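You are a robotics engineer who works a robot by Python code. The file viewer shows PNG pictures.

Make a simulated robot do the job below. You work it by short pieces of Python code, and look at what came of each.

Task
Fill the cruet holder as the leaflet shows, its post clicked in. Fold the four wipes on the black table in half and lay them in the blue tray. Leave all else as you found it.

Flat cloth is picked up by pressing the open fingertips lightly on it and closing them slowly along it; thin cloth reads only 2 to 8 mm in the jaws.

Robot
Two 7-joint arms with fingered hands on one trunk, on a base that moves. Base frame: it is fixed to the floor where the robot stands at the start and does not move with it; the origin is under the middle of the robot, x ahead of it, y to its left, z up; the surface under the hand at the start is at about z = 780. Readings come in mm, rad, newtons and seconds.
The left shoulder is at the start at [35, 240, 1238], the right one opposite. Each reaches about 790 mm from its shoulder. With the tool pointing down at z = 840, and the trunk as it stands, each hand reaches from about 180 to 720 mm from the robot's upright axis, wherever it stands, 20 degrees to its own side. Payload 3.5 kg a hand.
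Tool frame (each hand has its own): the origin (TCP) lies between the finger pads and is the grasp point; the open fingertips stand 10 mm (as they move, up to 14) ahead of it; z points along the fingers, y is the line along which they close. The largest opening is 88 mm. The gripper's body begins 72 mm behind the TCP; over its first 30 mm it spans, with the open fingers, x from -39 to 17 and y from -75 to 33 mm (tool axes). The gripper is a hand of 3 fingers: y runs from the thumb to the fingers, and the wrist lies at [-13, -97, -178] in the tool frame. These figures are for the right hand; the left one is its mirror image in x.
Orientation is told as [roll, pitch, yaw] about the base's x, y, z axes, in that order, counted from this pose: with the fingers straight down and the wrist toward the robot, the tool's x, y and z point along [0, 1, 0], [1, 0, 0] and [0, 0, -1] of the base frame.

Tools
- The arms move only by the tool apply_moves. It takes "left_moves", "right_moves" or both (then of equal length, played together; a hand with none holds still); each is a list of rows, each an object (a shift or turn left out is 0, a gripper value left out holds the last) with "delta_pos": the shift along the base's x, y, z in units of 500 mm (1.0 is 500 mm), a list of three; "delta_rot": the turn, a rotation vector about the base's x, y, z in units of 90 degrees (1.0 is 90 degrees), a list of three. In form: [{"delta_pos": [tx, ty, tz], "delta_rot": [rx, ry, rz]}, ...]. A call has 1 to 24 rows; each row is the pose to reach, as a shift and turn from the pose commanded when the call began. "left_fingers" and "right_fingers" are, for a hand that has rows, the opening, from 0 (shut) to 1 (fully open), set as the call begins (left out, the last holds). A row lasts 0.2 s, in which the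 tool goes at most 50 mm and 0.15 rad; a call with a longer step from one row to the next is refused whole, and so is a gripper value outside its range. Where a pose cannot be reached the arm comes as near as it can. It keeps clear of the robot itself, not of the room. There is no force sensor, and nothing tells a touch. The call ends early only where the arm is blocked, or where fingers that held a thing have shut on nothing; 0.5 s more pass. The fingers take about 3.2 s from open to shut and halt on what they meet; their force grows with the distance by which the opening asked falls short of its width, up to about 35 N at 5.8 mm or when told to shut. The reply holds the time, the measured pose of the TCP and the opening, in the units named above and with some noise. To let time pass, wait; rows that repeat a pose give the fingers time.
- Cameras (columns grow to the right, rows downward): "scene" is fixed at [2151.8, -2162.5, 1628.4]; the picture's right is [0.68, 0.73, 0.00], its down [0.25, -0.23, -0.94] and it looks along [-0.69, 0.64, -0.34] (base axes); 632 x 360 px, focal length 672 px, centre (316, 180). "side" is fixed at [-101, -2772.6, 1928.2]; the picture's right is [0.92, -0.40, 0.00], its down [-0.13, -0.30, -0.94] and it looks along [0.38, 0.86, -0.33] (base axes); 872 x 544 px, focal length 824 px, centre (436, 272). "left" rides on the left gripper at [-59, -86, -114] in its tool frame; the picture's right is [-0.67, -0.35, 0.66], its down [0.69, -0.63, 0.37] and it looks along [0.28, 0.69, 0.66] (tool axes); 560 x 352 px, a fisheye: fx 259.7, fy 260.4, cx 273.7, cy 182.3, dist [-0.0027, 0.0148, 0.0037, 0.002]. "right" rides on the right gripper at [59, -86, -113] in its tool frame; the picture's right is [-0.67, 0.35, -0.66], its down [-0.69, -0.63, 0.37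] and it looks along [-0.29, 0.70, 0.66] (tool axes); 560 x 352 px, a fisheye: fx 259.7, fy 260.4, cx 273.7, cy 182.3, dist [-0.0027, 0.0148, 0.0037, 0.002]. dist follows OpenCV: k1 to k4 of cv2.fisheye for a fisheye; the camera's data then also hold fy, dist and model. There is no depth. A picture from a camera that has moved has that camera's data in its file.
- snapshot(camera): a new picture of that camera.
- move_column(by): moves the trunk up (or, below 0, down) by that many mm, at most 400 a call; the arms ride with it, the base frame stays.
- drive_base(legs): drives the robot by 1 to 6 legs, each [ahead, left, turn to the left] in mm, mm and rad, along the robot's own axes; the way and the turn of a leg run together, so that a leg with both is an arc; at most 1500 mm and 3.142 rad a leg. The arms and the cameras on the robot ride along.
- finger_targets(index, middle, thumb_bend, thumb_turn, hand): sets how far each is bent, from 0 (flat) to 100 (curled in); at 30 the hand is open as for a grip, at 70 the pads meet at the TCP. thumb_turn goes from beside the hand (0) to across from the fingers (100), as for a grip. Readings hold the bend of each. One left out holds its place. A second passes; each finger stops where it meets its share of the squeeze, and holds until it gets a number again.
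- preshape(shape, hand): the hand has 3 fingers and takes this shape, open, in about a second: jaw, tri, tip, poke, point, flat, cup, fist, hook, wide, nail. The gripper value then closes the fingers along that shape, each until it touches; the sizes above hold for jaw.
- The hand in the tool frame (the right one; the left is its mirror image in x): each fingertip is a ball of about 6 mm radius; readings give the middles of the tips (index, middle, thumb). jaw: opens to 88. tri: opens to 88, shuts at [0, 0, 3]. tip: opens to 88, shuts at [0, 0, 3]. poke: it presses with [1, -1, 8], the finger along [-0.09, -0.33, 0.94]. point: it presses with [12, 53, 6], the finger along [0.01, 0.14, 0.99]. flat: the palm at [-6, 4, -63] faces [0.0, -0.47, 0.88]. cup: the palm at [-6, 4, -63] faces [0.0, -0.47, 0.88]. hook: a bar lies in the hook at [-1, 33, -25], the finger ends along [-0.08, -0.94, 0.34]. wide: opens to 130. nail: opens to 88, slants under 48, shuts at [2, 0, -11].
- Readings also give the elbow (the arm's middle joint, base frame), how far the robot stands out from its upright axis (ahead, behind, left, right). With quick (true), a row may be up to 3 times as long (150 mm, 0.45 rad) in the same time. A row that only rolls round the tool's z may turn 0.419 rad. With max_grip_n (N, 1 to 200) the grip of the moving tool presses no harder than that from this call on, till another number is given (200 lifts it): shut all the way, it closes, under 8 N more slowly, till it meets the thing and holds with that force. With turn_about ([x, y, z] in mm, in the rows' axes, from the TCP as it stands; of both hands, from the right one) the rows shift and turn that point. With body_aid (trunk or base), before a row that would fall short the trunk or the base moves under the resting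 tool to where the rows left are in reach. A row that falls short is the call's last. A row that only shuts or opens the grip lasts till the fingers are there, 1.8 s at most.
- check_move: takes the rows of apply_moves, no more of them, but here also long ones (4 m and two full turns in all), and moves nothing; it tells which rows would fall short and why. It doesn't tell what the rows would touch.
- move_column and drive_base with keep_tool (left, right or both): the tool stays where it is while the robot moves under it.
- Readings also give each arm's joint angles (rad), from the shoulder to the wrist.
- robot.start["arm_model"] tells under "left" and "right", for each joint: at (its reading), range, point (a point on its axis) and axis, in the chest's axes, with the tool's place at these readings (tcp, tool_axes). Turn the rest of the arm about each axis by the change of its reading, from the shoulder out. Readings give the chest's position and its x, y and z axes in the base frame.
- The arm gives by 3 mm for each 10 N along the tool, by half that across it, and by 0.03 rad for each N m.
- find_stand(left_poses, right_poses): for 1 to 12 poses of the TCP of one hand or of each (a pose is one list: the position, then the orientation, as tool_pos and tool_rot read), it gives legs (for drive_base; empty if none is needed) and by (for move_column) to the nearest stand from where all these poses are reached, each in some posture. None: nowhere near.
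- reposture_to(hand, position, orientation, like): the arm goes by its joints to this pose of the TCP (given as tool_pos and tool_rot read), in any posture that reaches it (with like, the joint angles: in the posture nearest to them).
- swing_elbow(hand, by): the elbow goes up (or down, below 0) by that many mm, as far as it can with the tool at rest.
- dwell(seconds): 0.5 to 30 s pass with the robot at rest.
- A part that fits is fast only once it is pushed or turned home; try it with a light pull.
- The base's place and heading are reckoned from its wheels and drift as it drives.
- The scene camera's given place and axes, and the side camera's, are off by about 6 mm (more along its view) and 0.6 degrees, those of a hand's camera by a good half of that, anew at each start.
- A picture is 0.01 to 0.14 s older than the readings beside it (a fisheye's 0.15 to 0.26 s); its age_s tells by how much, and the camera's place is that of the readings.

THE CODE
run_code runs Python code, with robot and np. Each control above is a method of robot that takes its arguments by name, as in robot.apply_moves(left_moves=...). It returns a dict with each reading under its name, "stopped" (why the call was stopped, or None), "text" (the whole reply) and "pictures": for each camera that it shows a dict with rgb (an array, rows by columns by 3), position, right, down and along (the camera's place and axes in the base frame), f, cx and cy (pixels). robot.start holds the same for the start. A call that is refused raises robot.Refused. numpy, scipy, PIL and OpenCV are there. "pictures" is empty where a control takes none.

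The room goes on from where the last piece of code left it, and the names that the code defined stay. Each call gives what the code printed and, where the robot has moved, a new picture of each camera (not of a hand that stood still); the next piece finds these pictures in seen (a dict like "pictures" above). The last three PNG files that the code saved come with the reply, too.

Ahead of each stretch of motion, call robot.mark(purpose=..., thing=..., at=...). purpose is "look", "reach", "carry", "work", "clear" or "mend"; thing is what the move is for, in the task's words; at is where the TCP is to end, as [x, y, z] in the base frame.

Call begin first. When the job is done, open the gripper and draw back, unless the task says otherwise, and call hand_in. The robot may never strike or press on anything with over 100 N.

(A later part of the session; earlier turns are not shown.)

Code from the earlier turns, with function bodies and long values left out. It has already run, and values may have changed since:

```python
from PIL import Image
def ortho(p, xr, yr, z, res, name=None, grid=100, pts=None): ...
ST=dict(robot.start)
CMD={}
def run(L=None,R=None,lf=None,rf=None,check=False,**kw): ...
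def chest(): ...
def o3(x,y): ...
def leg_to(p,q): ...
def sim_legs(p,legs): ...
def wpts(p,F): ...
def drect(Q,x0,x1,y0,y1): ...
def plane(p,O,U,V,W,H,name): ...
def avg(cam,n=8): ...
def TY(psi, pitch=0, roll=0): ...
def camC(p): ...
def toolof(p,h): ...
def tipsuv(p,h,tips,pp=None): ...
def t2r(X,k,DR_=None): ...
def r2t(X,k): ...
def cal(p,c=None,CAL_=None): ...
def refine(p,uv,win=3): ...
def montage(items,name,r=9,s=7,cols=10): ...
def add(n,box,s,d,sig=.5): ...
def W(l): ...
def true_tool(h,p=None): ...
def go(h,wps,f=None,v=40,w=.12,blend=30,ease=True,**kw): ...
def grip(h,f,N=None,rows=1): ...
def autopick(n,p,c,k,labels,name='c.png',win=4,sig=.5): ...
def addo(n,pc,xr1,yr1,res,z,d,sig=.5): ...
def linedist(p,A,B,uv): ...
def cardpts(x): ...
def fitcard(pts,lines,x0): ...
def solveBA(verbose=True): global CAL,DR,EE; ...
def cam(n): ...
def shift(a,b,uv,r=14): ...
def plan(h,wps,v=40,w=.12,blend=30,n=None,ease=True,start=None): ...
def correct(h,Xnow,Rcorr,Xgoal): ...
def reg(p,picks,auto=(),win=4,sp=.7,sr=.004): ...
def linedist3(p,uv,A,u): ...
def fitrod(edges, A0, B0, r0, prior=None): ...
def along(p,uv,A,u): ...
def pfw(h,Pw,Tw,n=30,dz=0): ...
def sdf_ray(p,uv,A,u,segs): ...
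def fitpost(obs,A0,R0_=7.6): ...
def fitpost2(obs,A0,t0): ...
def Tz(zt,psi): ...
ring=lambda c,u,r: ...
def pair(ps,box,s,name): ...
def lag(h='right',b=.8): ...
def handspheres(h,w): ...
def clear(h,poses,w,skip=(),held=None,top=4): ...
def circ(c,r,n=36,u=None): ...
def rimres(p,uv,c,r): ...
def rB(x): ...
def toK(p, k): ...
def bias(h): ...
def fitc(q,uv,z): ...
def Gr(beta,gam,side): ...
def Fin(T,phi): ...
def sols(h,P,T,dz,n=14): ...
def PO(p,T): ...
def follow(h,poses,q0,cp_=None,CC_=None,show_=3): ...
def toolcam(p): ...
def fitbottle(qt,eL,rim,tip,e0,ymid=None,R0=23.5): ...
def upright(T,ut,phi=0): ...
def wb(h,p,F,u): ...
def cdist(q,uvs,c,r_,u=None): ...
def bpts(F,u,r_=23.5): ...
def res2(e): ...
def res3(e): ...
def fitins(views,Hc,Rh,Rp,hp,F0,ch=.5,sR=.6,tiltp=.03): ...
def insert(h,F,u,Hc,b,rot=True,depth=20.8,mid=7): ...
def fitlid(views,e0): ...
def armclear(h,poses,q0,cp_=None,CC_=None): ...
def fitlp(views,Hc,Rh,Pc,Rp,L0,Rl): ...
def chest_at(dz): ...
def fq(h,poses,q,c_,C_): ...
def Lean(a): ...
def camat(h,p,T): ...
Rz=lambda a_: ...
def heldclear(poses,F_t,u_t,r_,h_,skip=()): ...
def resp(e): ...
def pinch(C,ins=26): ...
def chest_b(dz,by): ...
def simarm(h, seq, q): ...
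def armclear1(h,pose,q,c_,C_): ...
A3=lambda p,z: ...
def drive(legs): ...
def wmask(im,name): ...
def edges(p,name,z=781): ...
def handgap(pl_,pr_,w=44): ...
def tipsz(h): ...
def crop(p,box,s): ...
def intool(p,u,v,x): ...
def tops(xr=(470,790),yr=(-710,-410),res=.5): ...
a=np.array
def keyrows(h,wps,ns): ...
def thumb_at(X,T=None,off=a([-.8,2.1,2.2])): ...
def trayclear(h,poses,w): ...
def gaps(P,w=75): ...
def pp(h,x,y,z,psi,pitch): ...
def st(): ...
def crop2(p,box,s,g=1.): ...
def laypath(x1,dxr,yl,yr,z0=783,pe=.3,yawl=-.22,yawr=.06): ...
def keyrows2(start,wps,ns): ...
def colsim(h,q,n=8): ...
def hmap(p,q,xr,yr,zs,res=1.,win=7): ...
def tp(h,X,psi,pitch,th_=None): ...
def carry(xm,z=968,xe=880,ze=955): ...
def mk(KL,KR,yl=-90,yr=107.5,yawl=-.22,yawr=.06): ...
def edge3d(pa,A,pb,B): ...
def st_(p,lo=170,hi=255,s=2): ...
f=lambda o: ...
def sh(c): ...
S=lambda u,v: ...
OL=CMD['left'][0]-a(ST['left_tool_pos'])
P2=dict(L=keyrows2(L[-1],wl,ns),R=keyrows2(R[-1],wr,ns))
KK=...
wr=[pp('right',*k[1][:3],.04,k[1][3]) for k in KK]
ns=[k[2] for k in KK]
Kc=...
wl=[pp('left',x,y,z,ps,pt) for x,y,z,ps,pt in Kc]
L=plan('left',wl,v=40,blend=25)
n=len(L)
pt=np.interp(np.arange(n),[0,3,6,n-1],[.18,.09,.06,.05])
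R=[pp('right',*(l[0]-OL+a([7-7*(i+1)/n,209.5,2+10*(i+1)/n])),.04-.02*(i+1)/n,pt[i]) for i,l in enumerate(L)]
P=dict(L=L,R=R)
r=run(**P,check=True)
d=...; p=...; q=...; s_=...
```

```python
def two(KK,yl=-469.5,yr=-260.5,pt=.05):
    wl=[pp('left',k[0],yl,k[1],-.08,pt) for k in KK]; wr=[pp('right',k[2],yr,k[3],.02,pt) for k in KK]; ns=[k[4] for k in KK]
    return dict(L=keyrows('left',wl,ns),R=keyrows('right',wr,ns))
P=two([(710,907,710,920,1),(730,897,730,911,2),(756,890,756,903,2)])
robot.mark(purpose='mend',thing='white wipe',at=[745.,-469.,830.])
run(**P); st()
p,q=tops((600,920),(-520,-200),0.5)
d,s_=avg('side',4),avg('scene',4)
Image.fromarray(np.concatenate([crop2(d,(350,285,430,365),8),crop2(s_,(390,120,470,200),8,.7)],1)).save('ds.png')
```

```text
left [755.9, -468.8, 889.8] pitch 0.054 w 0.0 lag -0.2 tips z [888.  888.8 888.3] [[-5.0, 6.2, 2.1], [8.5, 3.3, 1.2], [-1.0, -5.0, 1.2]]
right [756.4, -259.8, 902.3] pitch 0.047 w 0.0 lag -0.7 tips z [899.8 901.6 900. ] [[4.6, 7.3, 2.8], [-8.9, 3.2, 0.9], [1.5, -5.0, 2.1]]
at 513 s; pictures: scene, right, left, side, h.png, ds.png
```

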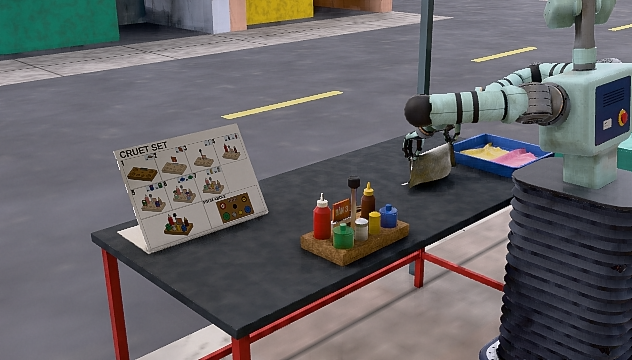

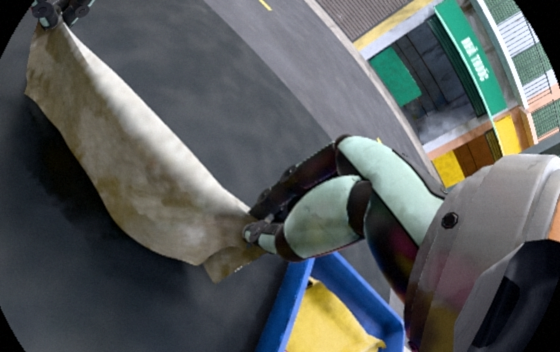

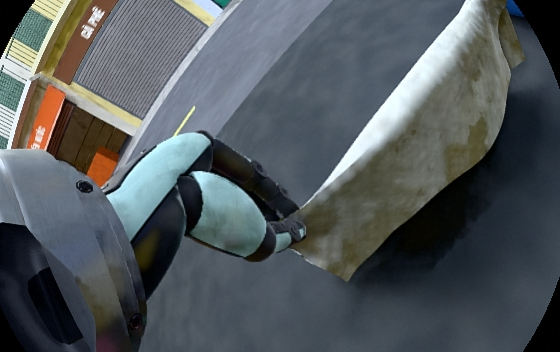

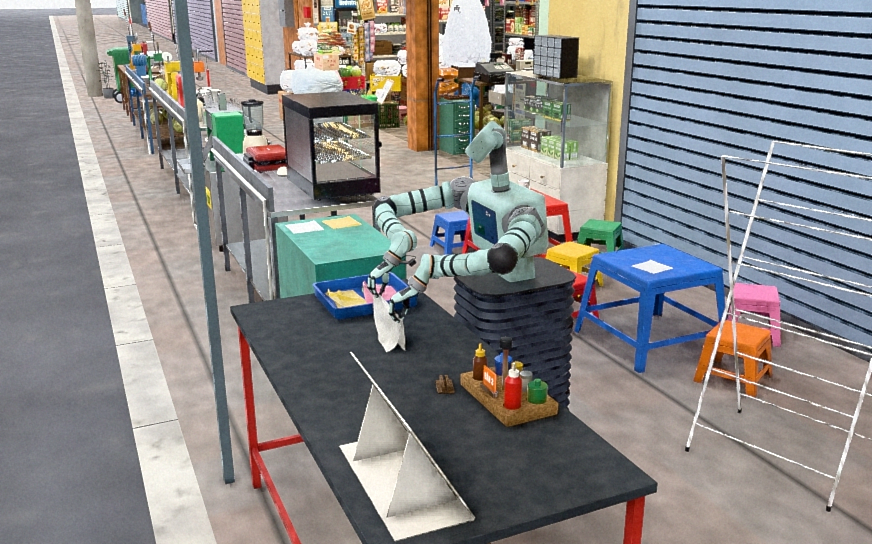

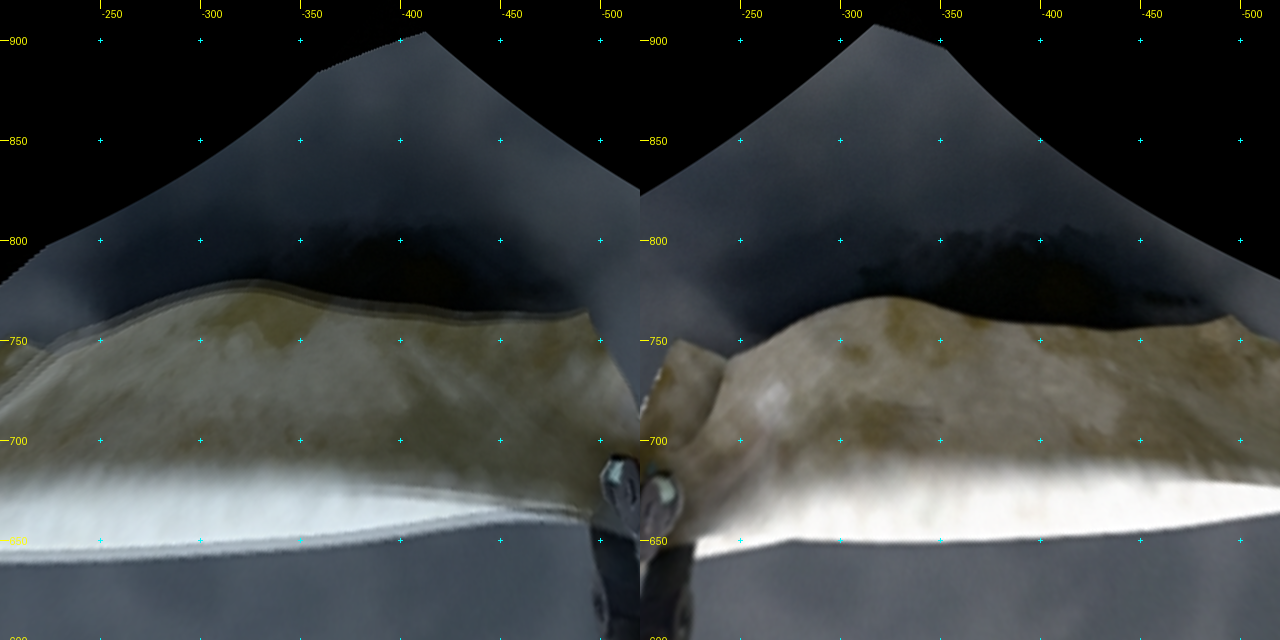

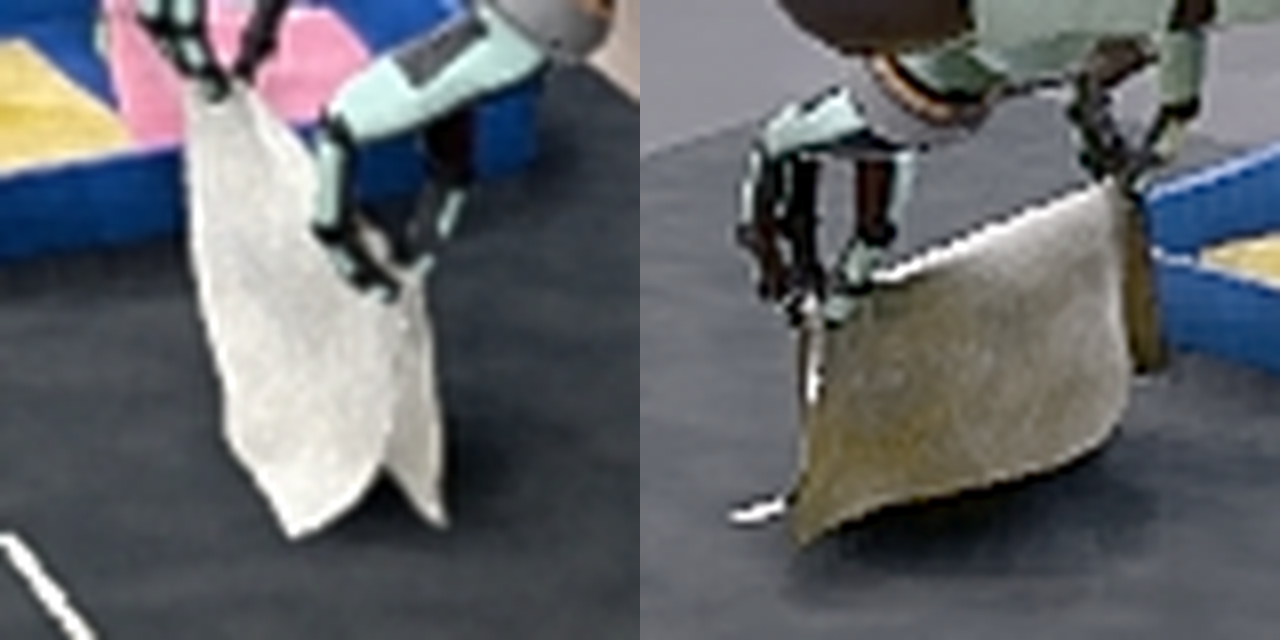

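```python
P=two([(752,884,752,894,1),(738,876,736,882,2),(732,858,730,860,2)])
run(**P); st()
p,q=tops((580,900),(-520,-200),0.5)
d,s_=avg('side',4),avg('scene',4)
Image.fromarray(np.concatenate([crop2(d,(350,285,430,365),8),crop2(s_,(385,125,465,205),8,.7)],1)).save('ds.png')
```

```text
left [731.1, -468.2, 857.2] pitch 0.052 w 0.0 lag -0.8 tips z [855.4 856.2 855.7] [[-5.0, 6.2, 2.1], [8.5, 3.3, 1.2], [-1.0, -5.0, 1.2]]
right [730.0, -260.3, 858.7] pitch 0.049 w 0.0 lag -1.3 tips z [856.3 857.9 856.4] [[4.6, 7.3, 2.8], [-8.9, 3.2, 0.9], [1.5, -5.0, 2.1]]
at 515 s; pictures: scene, right, left, side, h.png, ds.png
```

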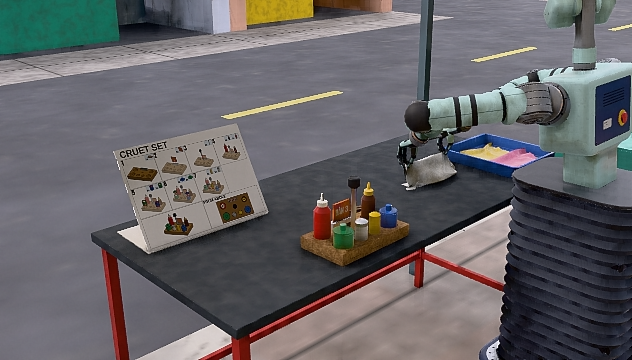

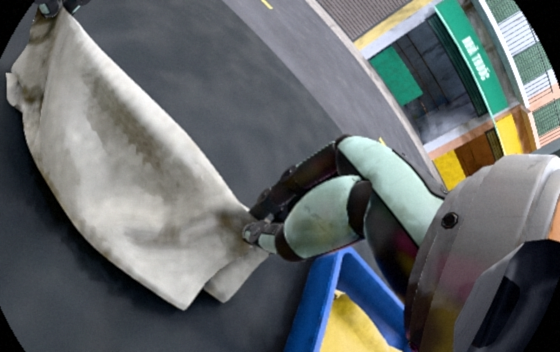

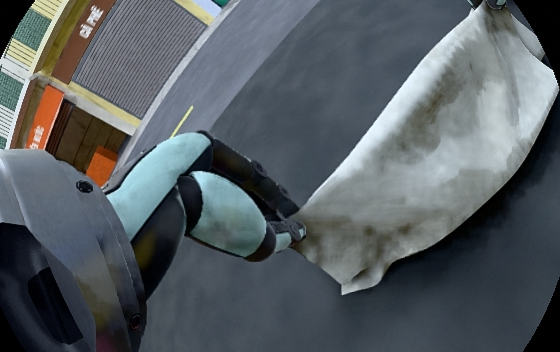

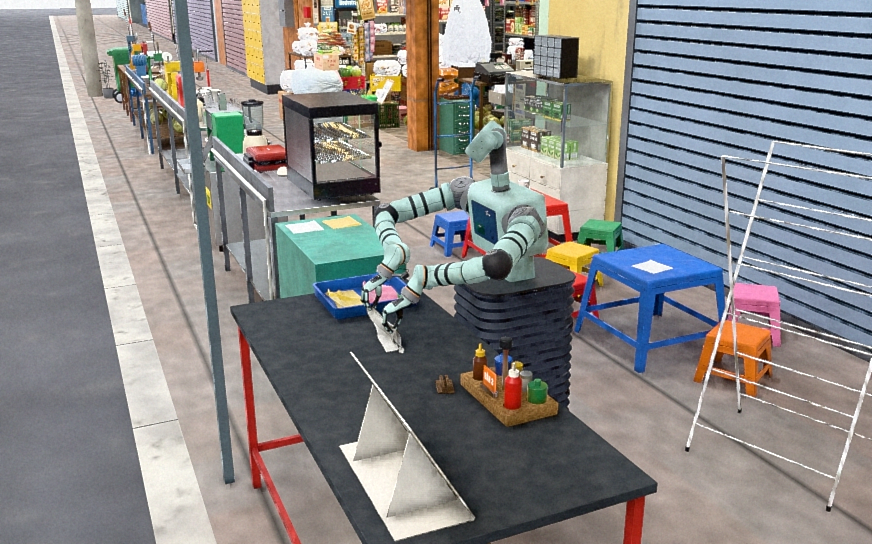

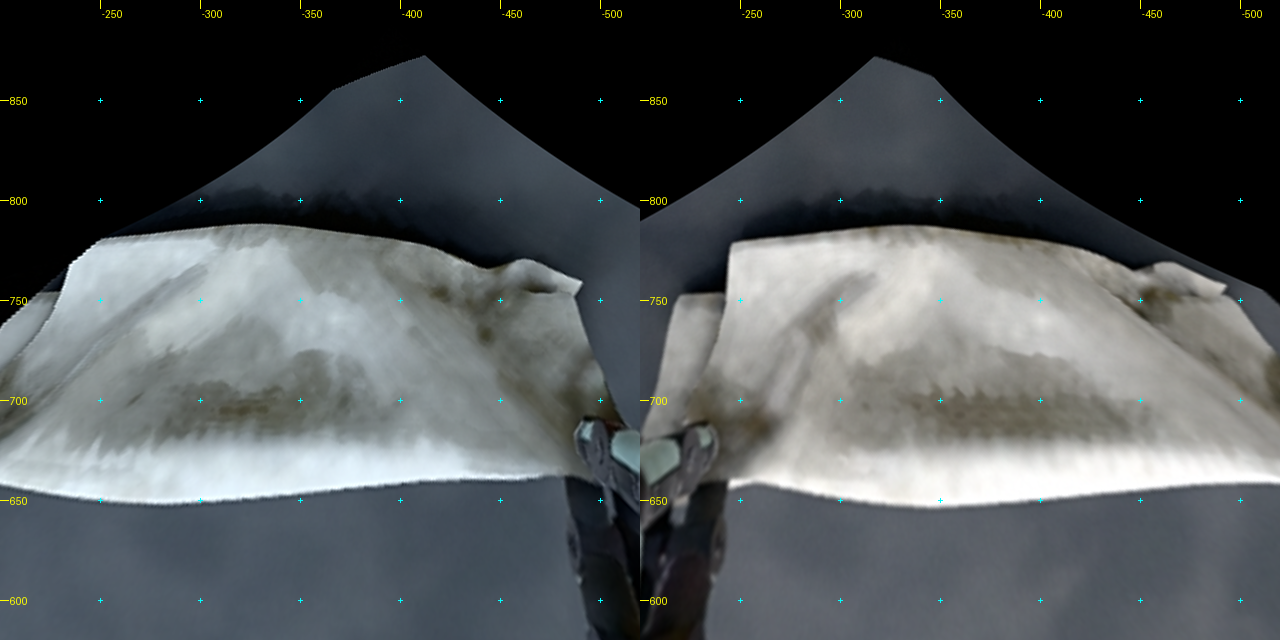

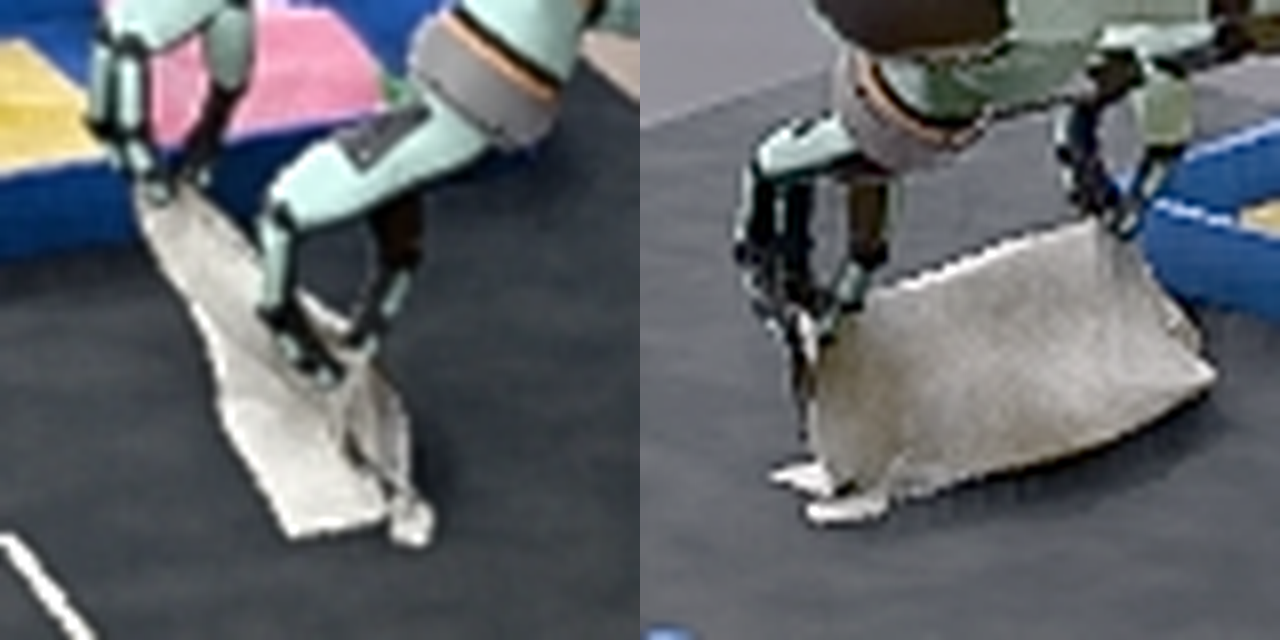

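```python
wl=[pp('left',735,-452,838,-.08,.05),pp('left',738,-440,815,-.08,.05)]; wr=[pp('right',733,-244,843,.02,.05),pp('right',735,-234,828,.02,.05)]
P=dict(L=keyrows('left',wl,[2,3]),R=keyrows('right',wr,[2,3])); trayclear('right',P['R'],20)
run(**P); st()
p,q=tops((580,900),(-520,-200),0.5)
d,s_=avg('side',4),avg('scene',4)
Image.fromarray(np.concatenate([crop2(d,(350,285,430,365),8),crop2(s_,(385,125,465,205),8,.7)],1)).save('ds.png')
```

```text
right tray wall (72, 4, [-9.0, 16.0, 3.0, 6.0])
left [737.0, -439.7, 814.7] pitch 0.054 w 0.0 lag -0.3 tips z [812.9 813.7 813.2] [[-5.0, 6.2, 2.1], [8.5, 3.3, 1.2], [-1.0, -5.0, 1.2]]
right [734.7, -233.6, 827.4] pitch 0.049 w 0.0 lag -0.6 tips z [825.  826.6 825.1] [[4.6, 7.3, 2.8], [-8.9, 3.2, 0.9], [1.5, -5.0, 2.1]]
at 517 s; pictures: scene, right, left, side, h.png, ds.png
```

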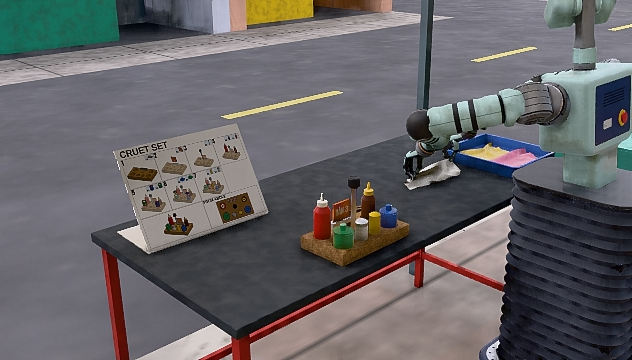

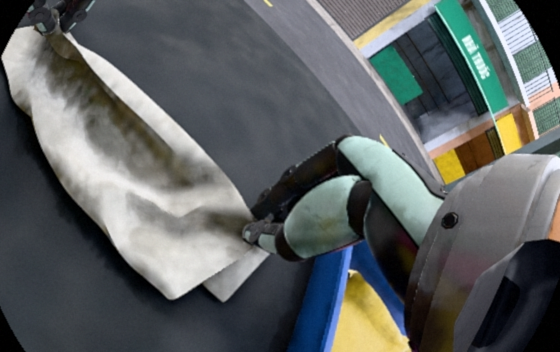

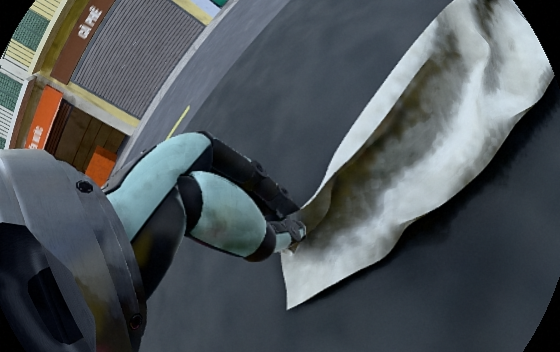

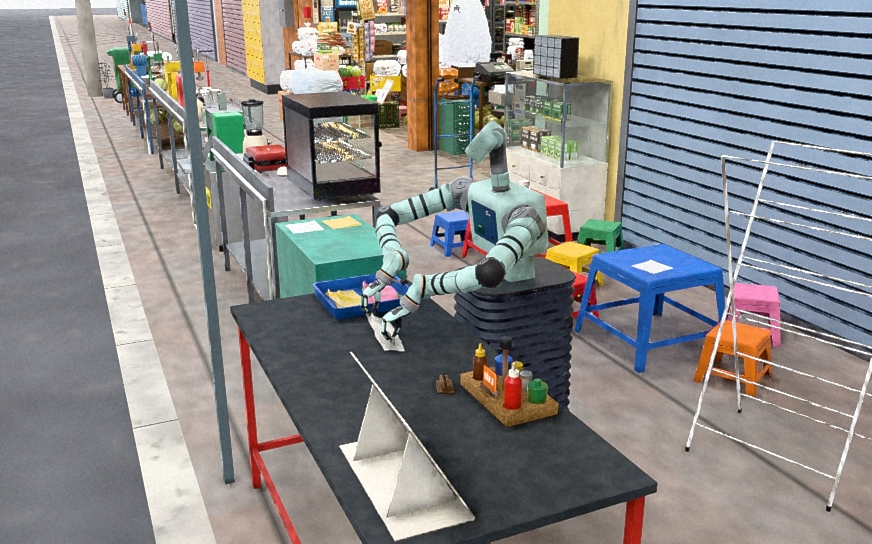

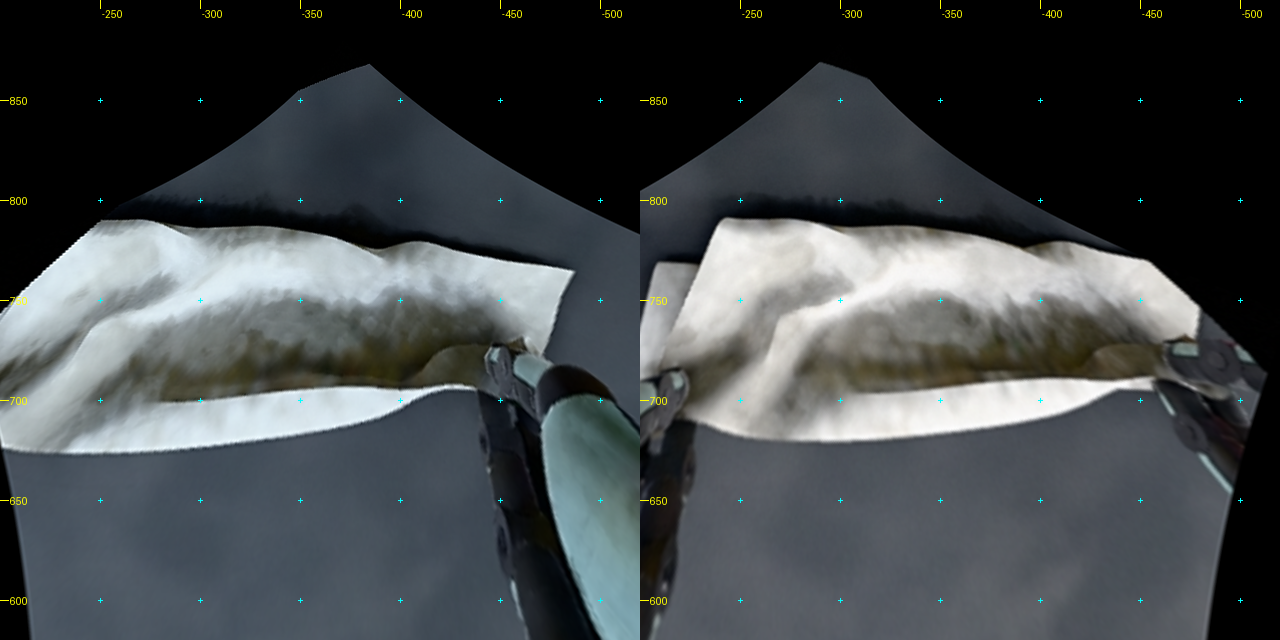

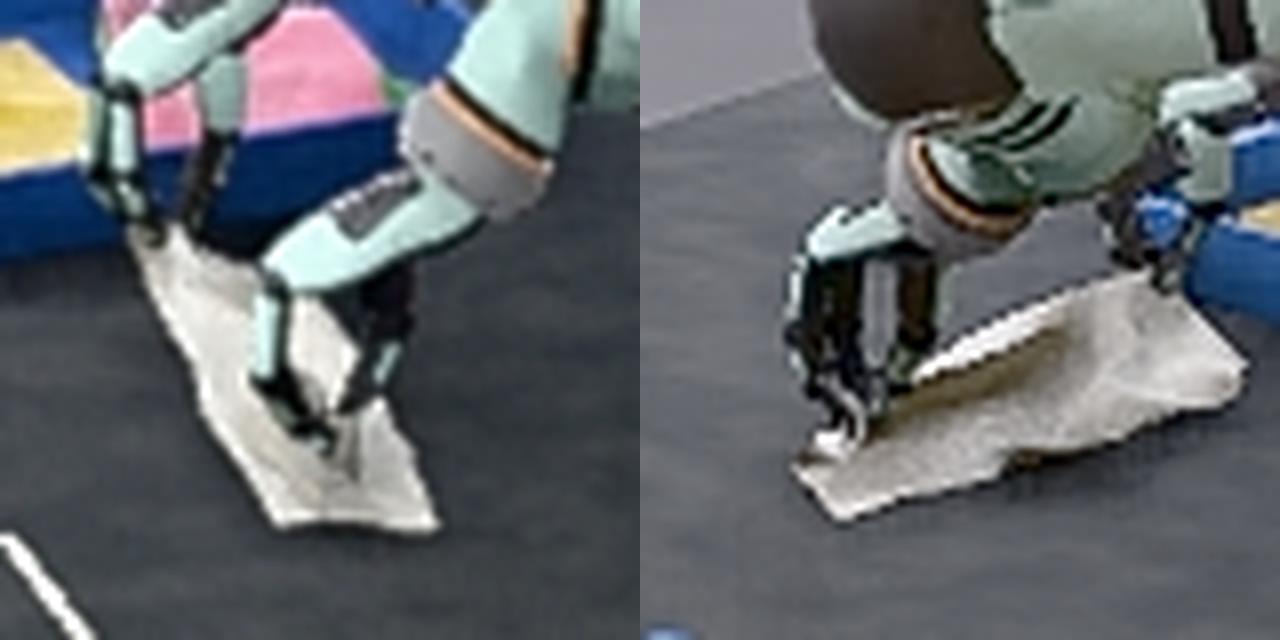

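```python
L=keyrows('left',[pp('left',738,-440,817,-.08,.06),pp('left',735,-450,848,-.07,.12),pp('left',715,-470,858,-.05,.2)],[3,2,3])
print(gaps(dict(L=L,R=[CMD['right']]*len(L)),60))
robot.mark(purpose='mend',thing='white wipe',at=[float(v) for v in L[-1][0]])
run(L=L,lf=.9); st()
p,q=tops((580,900),(-520,-200),0.5)
d,s_=avg('side',4),avg('scene',4)
Image.fromarray(np.concatenate([crop2(d,(350,285,430,365),8),crop2(s_,(385,125,465,205),8,.7)],1)).save('ds.png')
```

```text
[39, 39, 39, 42, 48, 53, 59, 65]
left [714.2, -470.0, 857.6] pitch 0.201 w 77.3 lag -0.4 tips z [863.4 862.8 846.5] [[-4.7, 44.6, 3.2], [8.5, 45.8, 4.0], [0.5, -47.0, 1.8]]
right [734.8, -233.8, 827.4] pitch 0.049 w 0.0 lag -0.6 tips z [825.  826.6 825.1] [[4.6, 7.3, 2.8], [-8.9, 3.2, 0.9], [1.5, -5.0, 2.1]]
at 519 s; pictures: scene, left, side, h.png, ds.png
```

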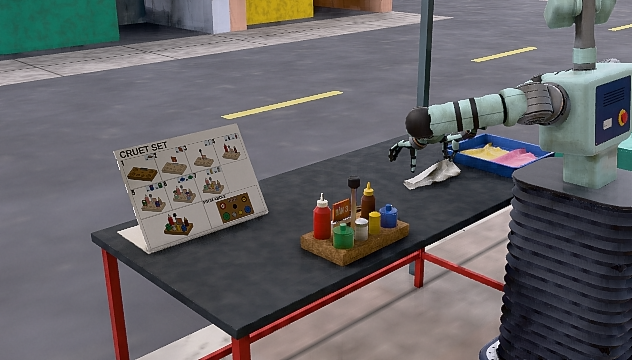

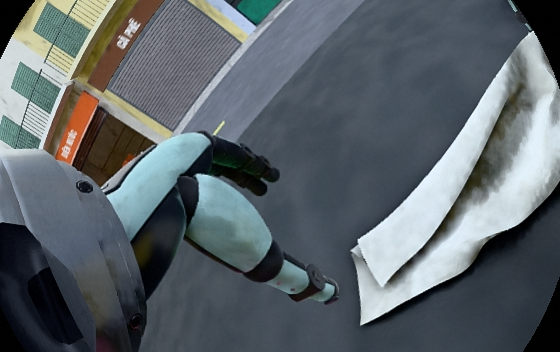

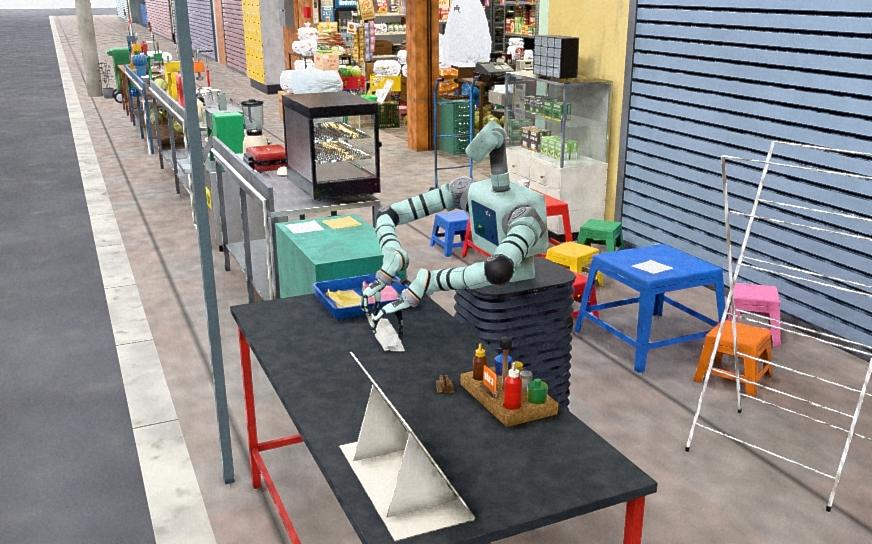

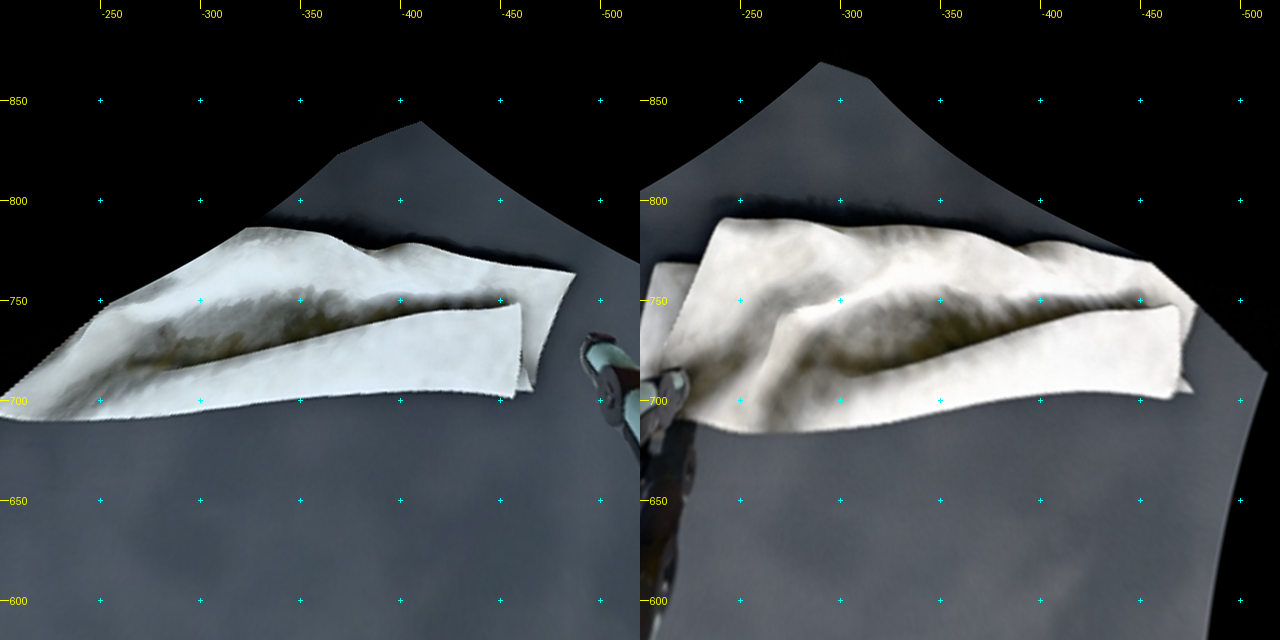

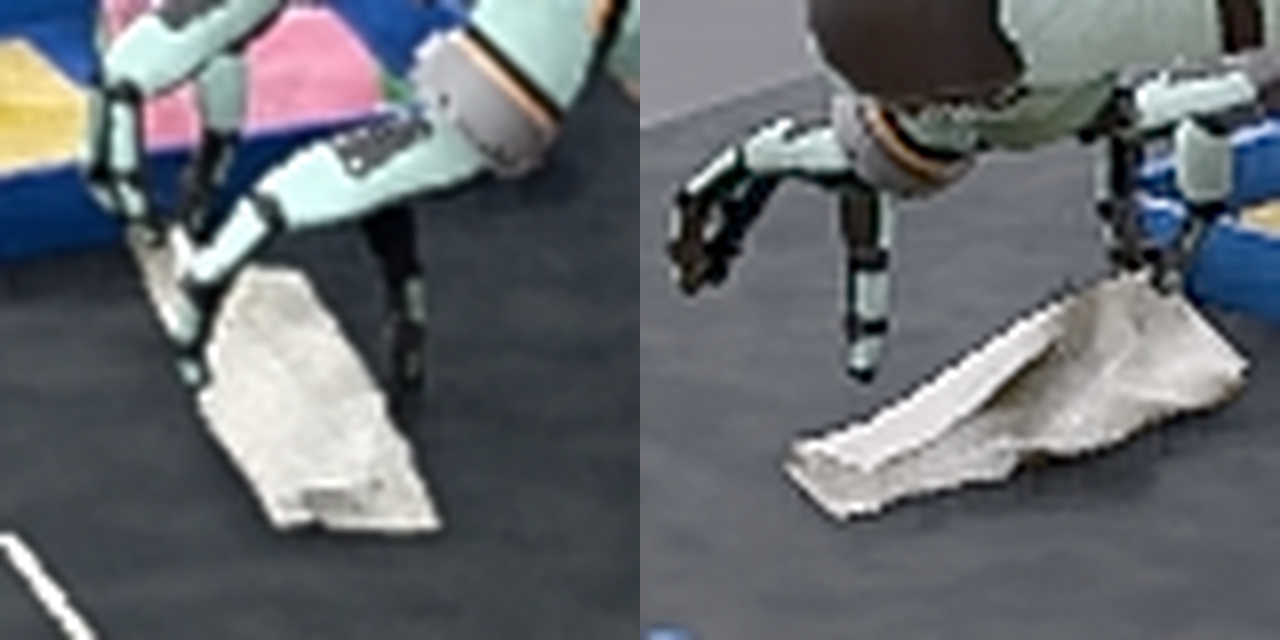

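```python
OL=CMD['left'][0]-a(ST['left_tool_pos']); print(OL)
thL=a([0.5,-47.5,1.8])
L=keyrows('left',[tp('left',(758,-475,812),-.03,.33,thL),tp('left',(758,-475,792),-.03,.33,thL),tp('left',(758,-475,785.6),-.03,.33,thL)],[2,1,2])
L2=keyrows2(L[-1],[tp('left',(875,-463,785.6),-.03,.33,thL)],[9])
R2=keyrows('right',[pp('right',735,-234,830,.02,.05),pp('right',786,-240,838,.02,.05)],[3,6])
print(gaps(dict(L=L,R=[CMD['right']]*len(L)),80),gaps(dict(L=L2,R=R2),80))
robot.mark(purpose='mend',thing='white wipe',at=[float(v) for v in L[-1][0]])
run(L=L); st()
```

```text
[ 0.68  1.21 -0.72]
[66, 71, 78, 79, 80] [81, 82, 85, 85, 85, 86, 87, 88, 89]
left [713.8, -475.0, 804.2] pitch 0.33 w 77.5 lag 1.5 tips z [815.6 816.3 787.1] [[-4.7, 44.6, 3.2], [9.6, 45.7, 2.9], [-0.2, -45.7, 2.4]]
right [735.1, -233.6, 827.8] pitch 0.051 w 0.0 lag -0.2 tips z [825.4 827.  825.5] [[4.6, 7.3, 2.8], [-8.9, 3.2, 0.9], [1.5, -5.0, 2.1]]
at 520 s; pictures: scene, left, side
```

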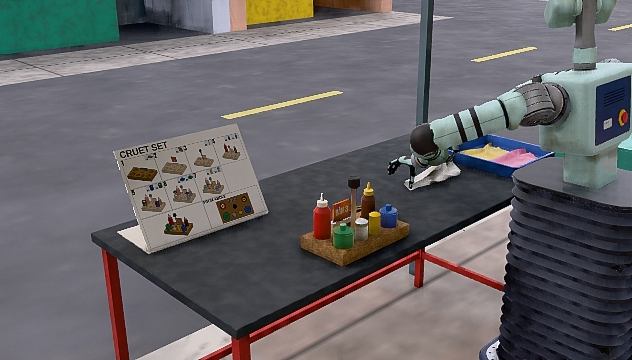

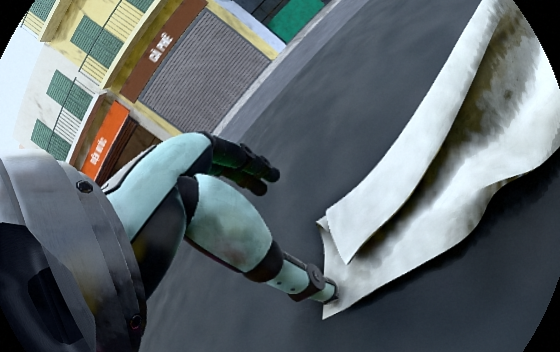

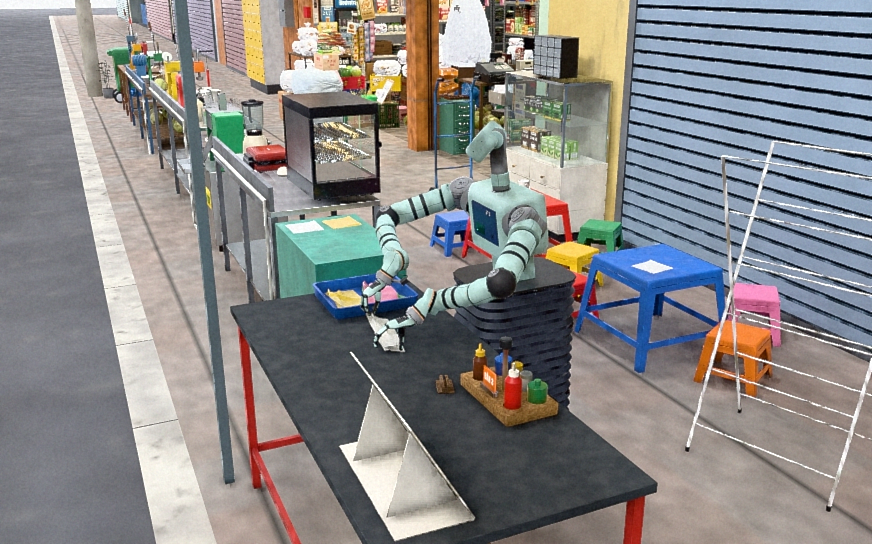

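```python
robot.mark(purpose='mend',thing='white wipe',at=[float(v) for v in L2[-1][0]])
run(L=L2,R=R2); st()
p,q=tops((600,920),(-520,-200),0.5)
d,s_=avg('side',4),avg('scene',4)
Image.fromarray(np.concatenate([crop2(d,(360,285,440,365),8),crop2(s_,(395,125,475,205),8,.7)],1)).save('ds.png')
```

```text
left [830.9, -462.3, 803.8] pitch 0.333 w 73.4 lag 1.1 tips z [815.4 816.  787.3] [[-4.7, 44.6, 3.2], [9.6, 45.7, 2.9], [-0.6, -44.2, 2.2]]
right [786.2, -239.6, 837.9] pitch 0.049 w 0.0 lag -0.1 tips z [835.5 837.1 835.6] [[4.6, 7.3, 2.8], [-8.9, 3.2, 0.9], [1.5, -5.0, 2.1]]
at 522 s; pictures: scene, right, left, side, h.png, ds.png
```

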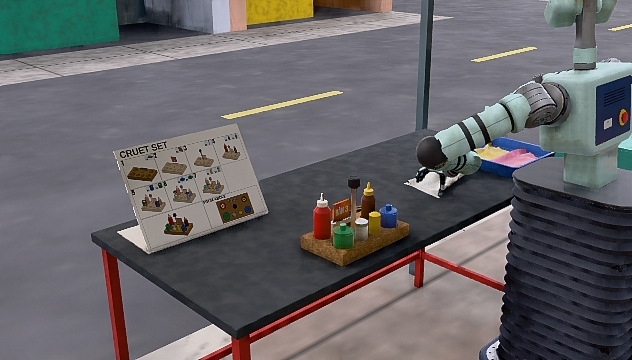

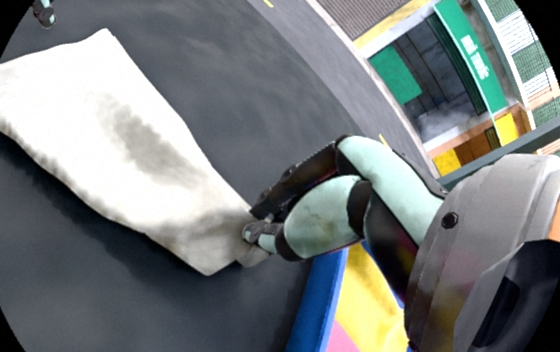

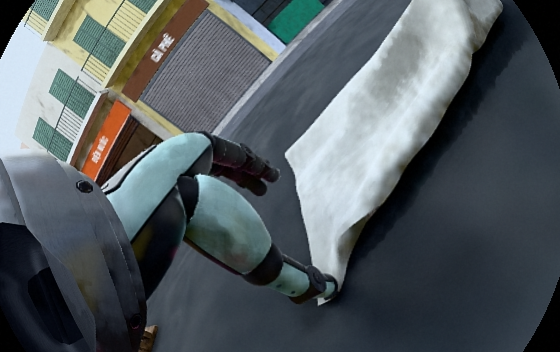

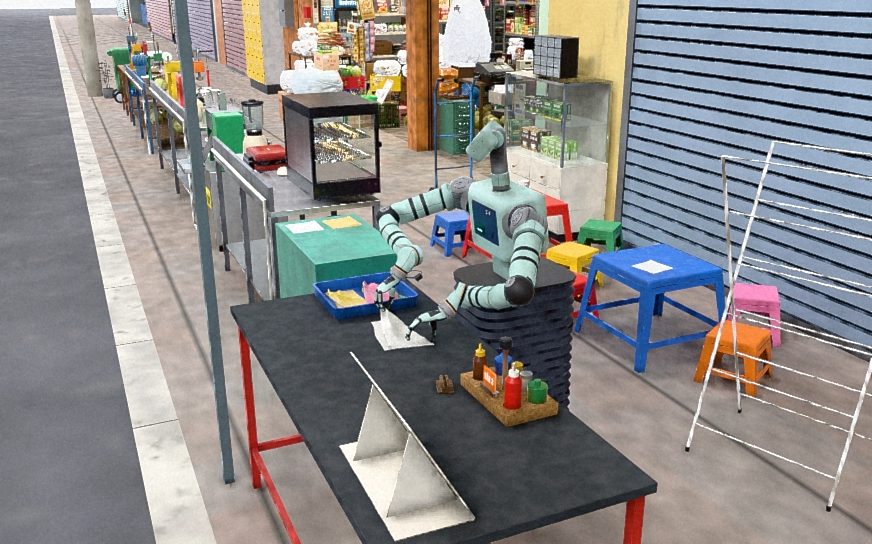

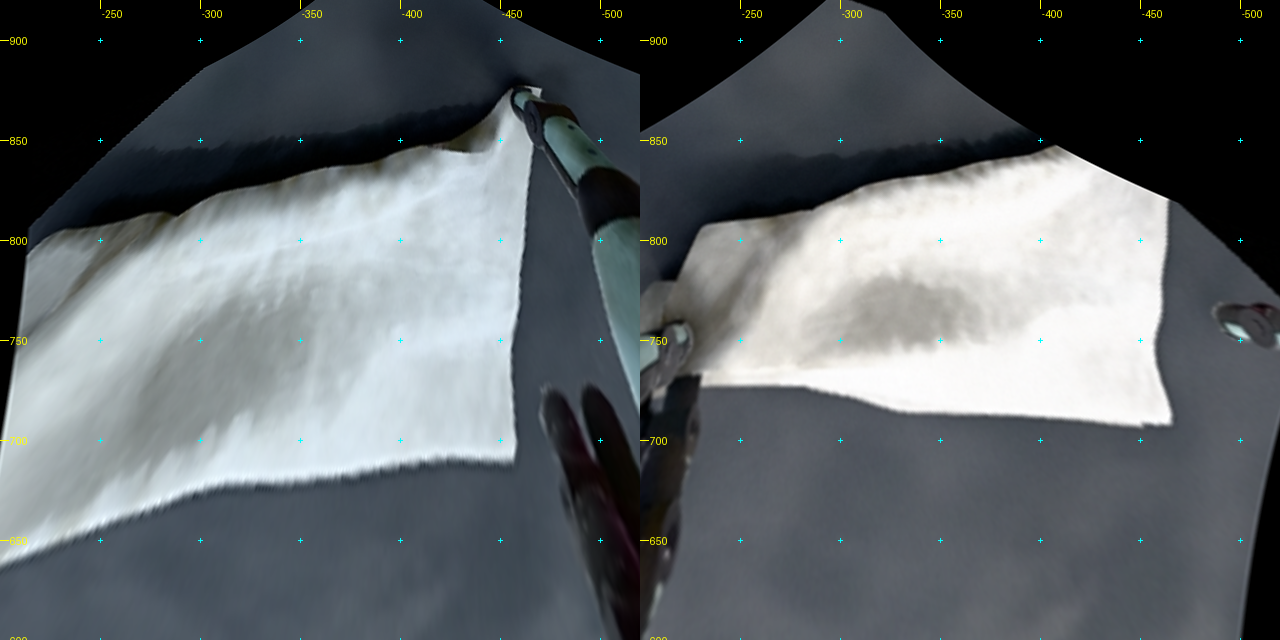

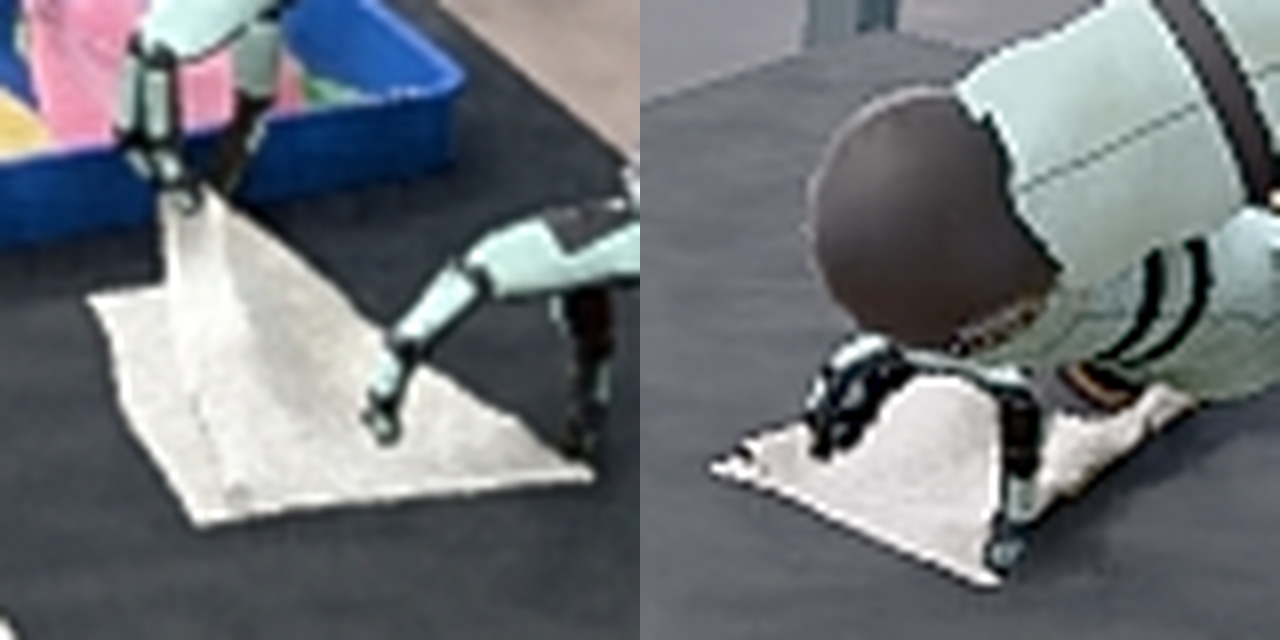

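```python
thL=a([0.3,-47,1.9])
L=keyrows('left',[tp('left',(872,-463,803),-.03,.31,thL),tp('left',(800,-460,815),-.03,.26,thL),tp('left',(720,-454,808),-.03,.2,thL),tp('left',(714,-453,792),-.03,.2,thL),tp('left',(714,-453,785.5),-.03,.2,thL)],[1,2,2,1,2])
L2=keyrows2(L[-1],[tp('left',(636,-443,785.5),-.03,.2,thL)],[7])
R2=keyrows('right',[pp('right',743,-241,816,.02,.05)],[7])
print(gaps(dict(L=L,R=[CMD['right']]*len(L)),80),gaps(dict(L=L2,R=R2),80))
robot.mark(purpose='mend',thing='white wipe',at=[float(v) for v in L2[-1][0]])
run(L=L); st()
p,q=tops((600,920),(-520,-200),0.5)
```

```text
[78, 59, 52, 62, 86, 94, 96, 97] [98, 100, 99, 97, 96, 95, 94]
left [668.1, -452.2, 797.7] pitch 0.199 w 78.9 lag 1.0 tips z [803.4 803.9 786.7] [[-4.7, 44.6, 3.2], [9.6, 45.7, 2.9], [0.4, -45.4, 2.1]]
right [786.1, -239.4, 837.5] pitch 0.049 w 0.0 lag -0.5 tips z [835.1 836.7 835.2] [[4.6, 7.3, 2.8], [-8.9, 3.2, 0.9], [1.5, -5.0, 2.1]]
at 525 s; pictures: scene, left, side, h.png
```

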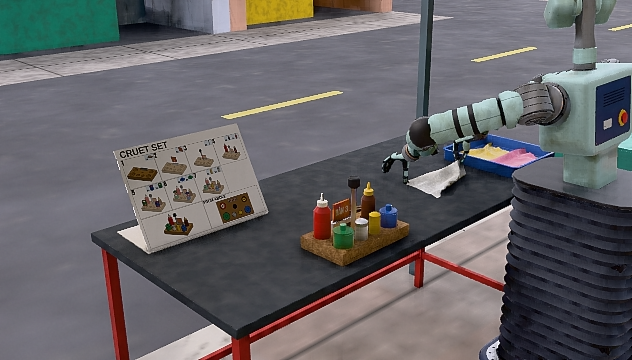

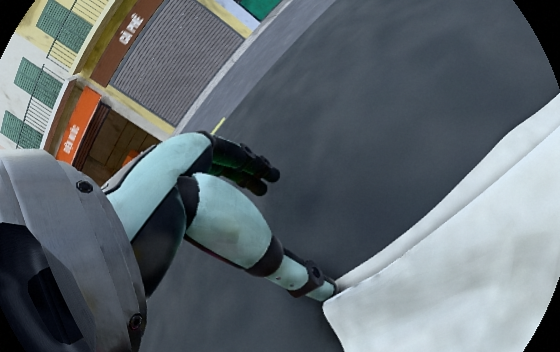

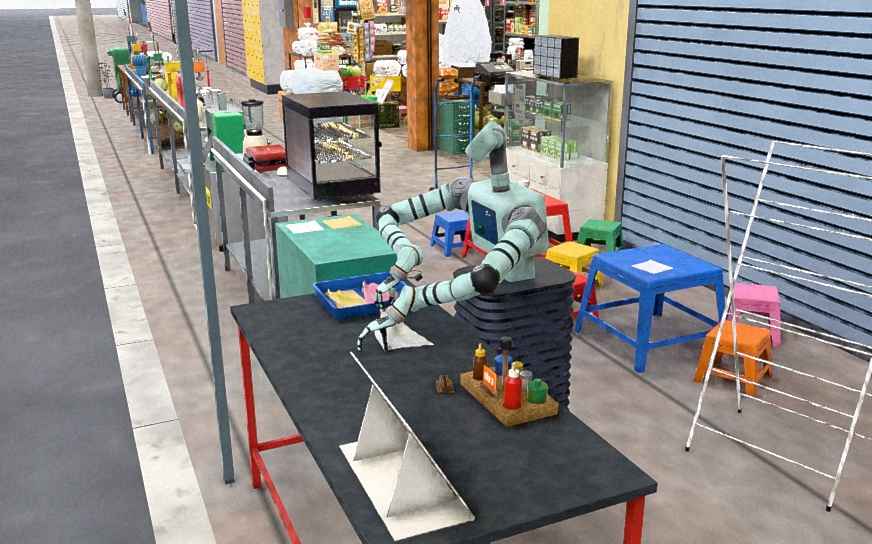

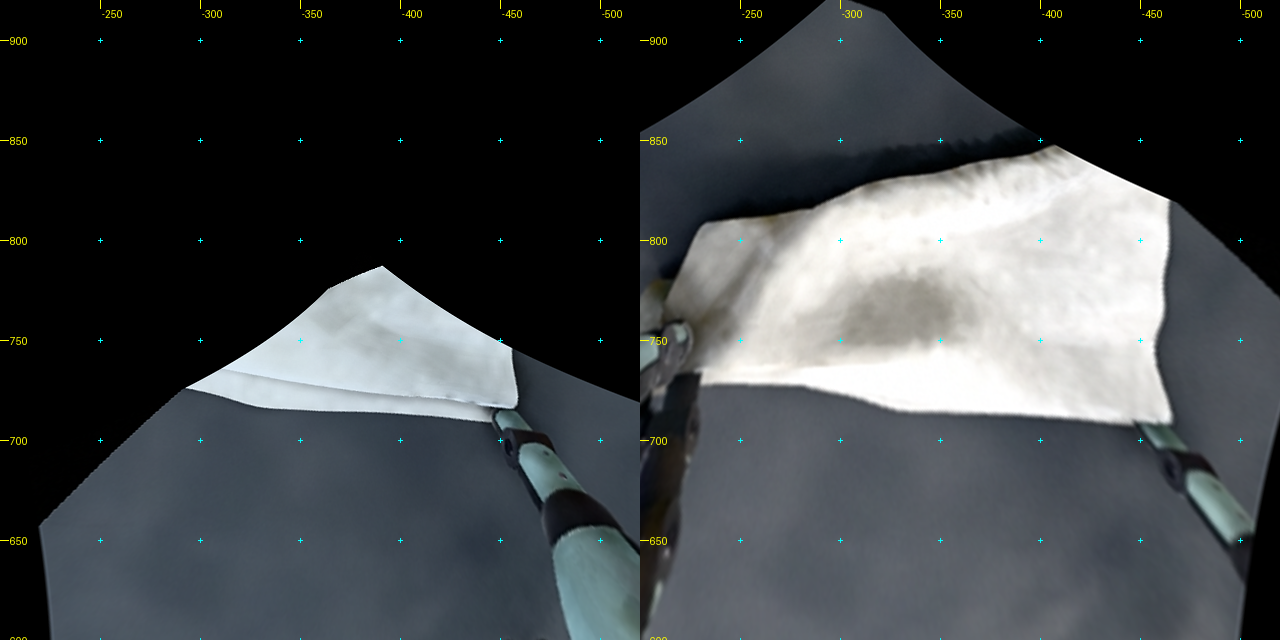

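```python
run(L=L2[:2],R=R2[:2]); st()
q=avg('right',2); ortho(cal(q),(600,920),(-520,-200),781,.5,'h.png',50)
```

```text
left [646.2, -449.2, 797.8] pitch 0.197 w 78.7 lag 1.1 tips z [803.4 803.9 787. ] [[-4.7, 44.6, 3.2], [9.6, 45.7, 2.9], [-0.1, -46.8, 1.7]]
right [774.0, -240.0, 830.8] pitch 0.049 w 0.0 lag -0.9 tips z [828.4 830.  828.5] [[4.6, 7.3, 2.8], [-8.9, 3.2, 0.9], [1.5, -5.0, 2.1]]
at 525 s; pictures: scene, right, left, side, h.png
```

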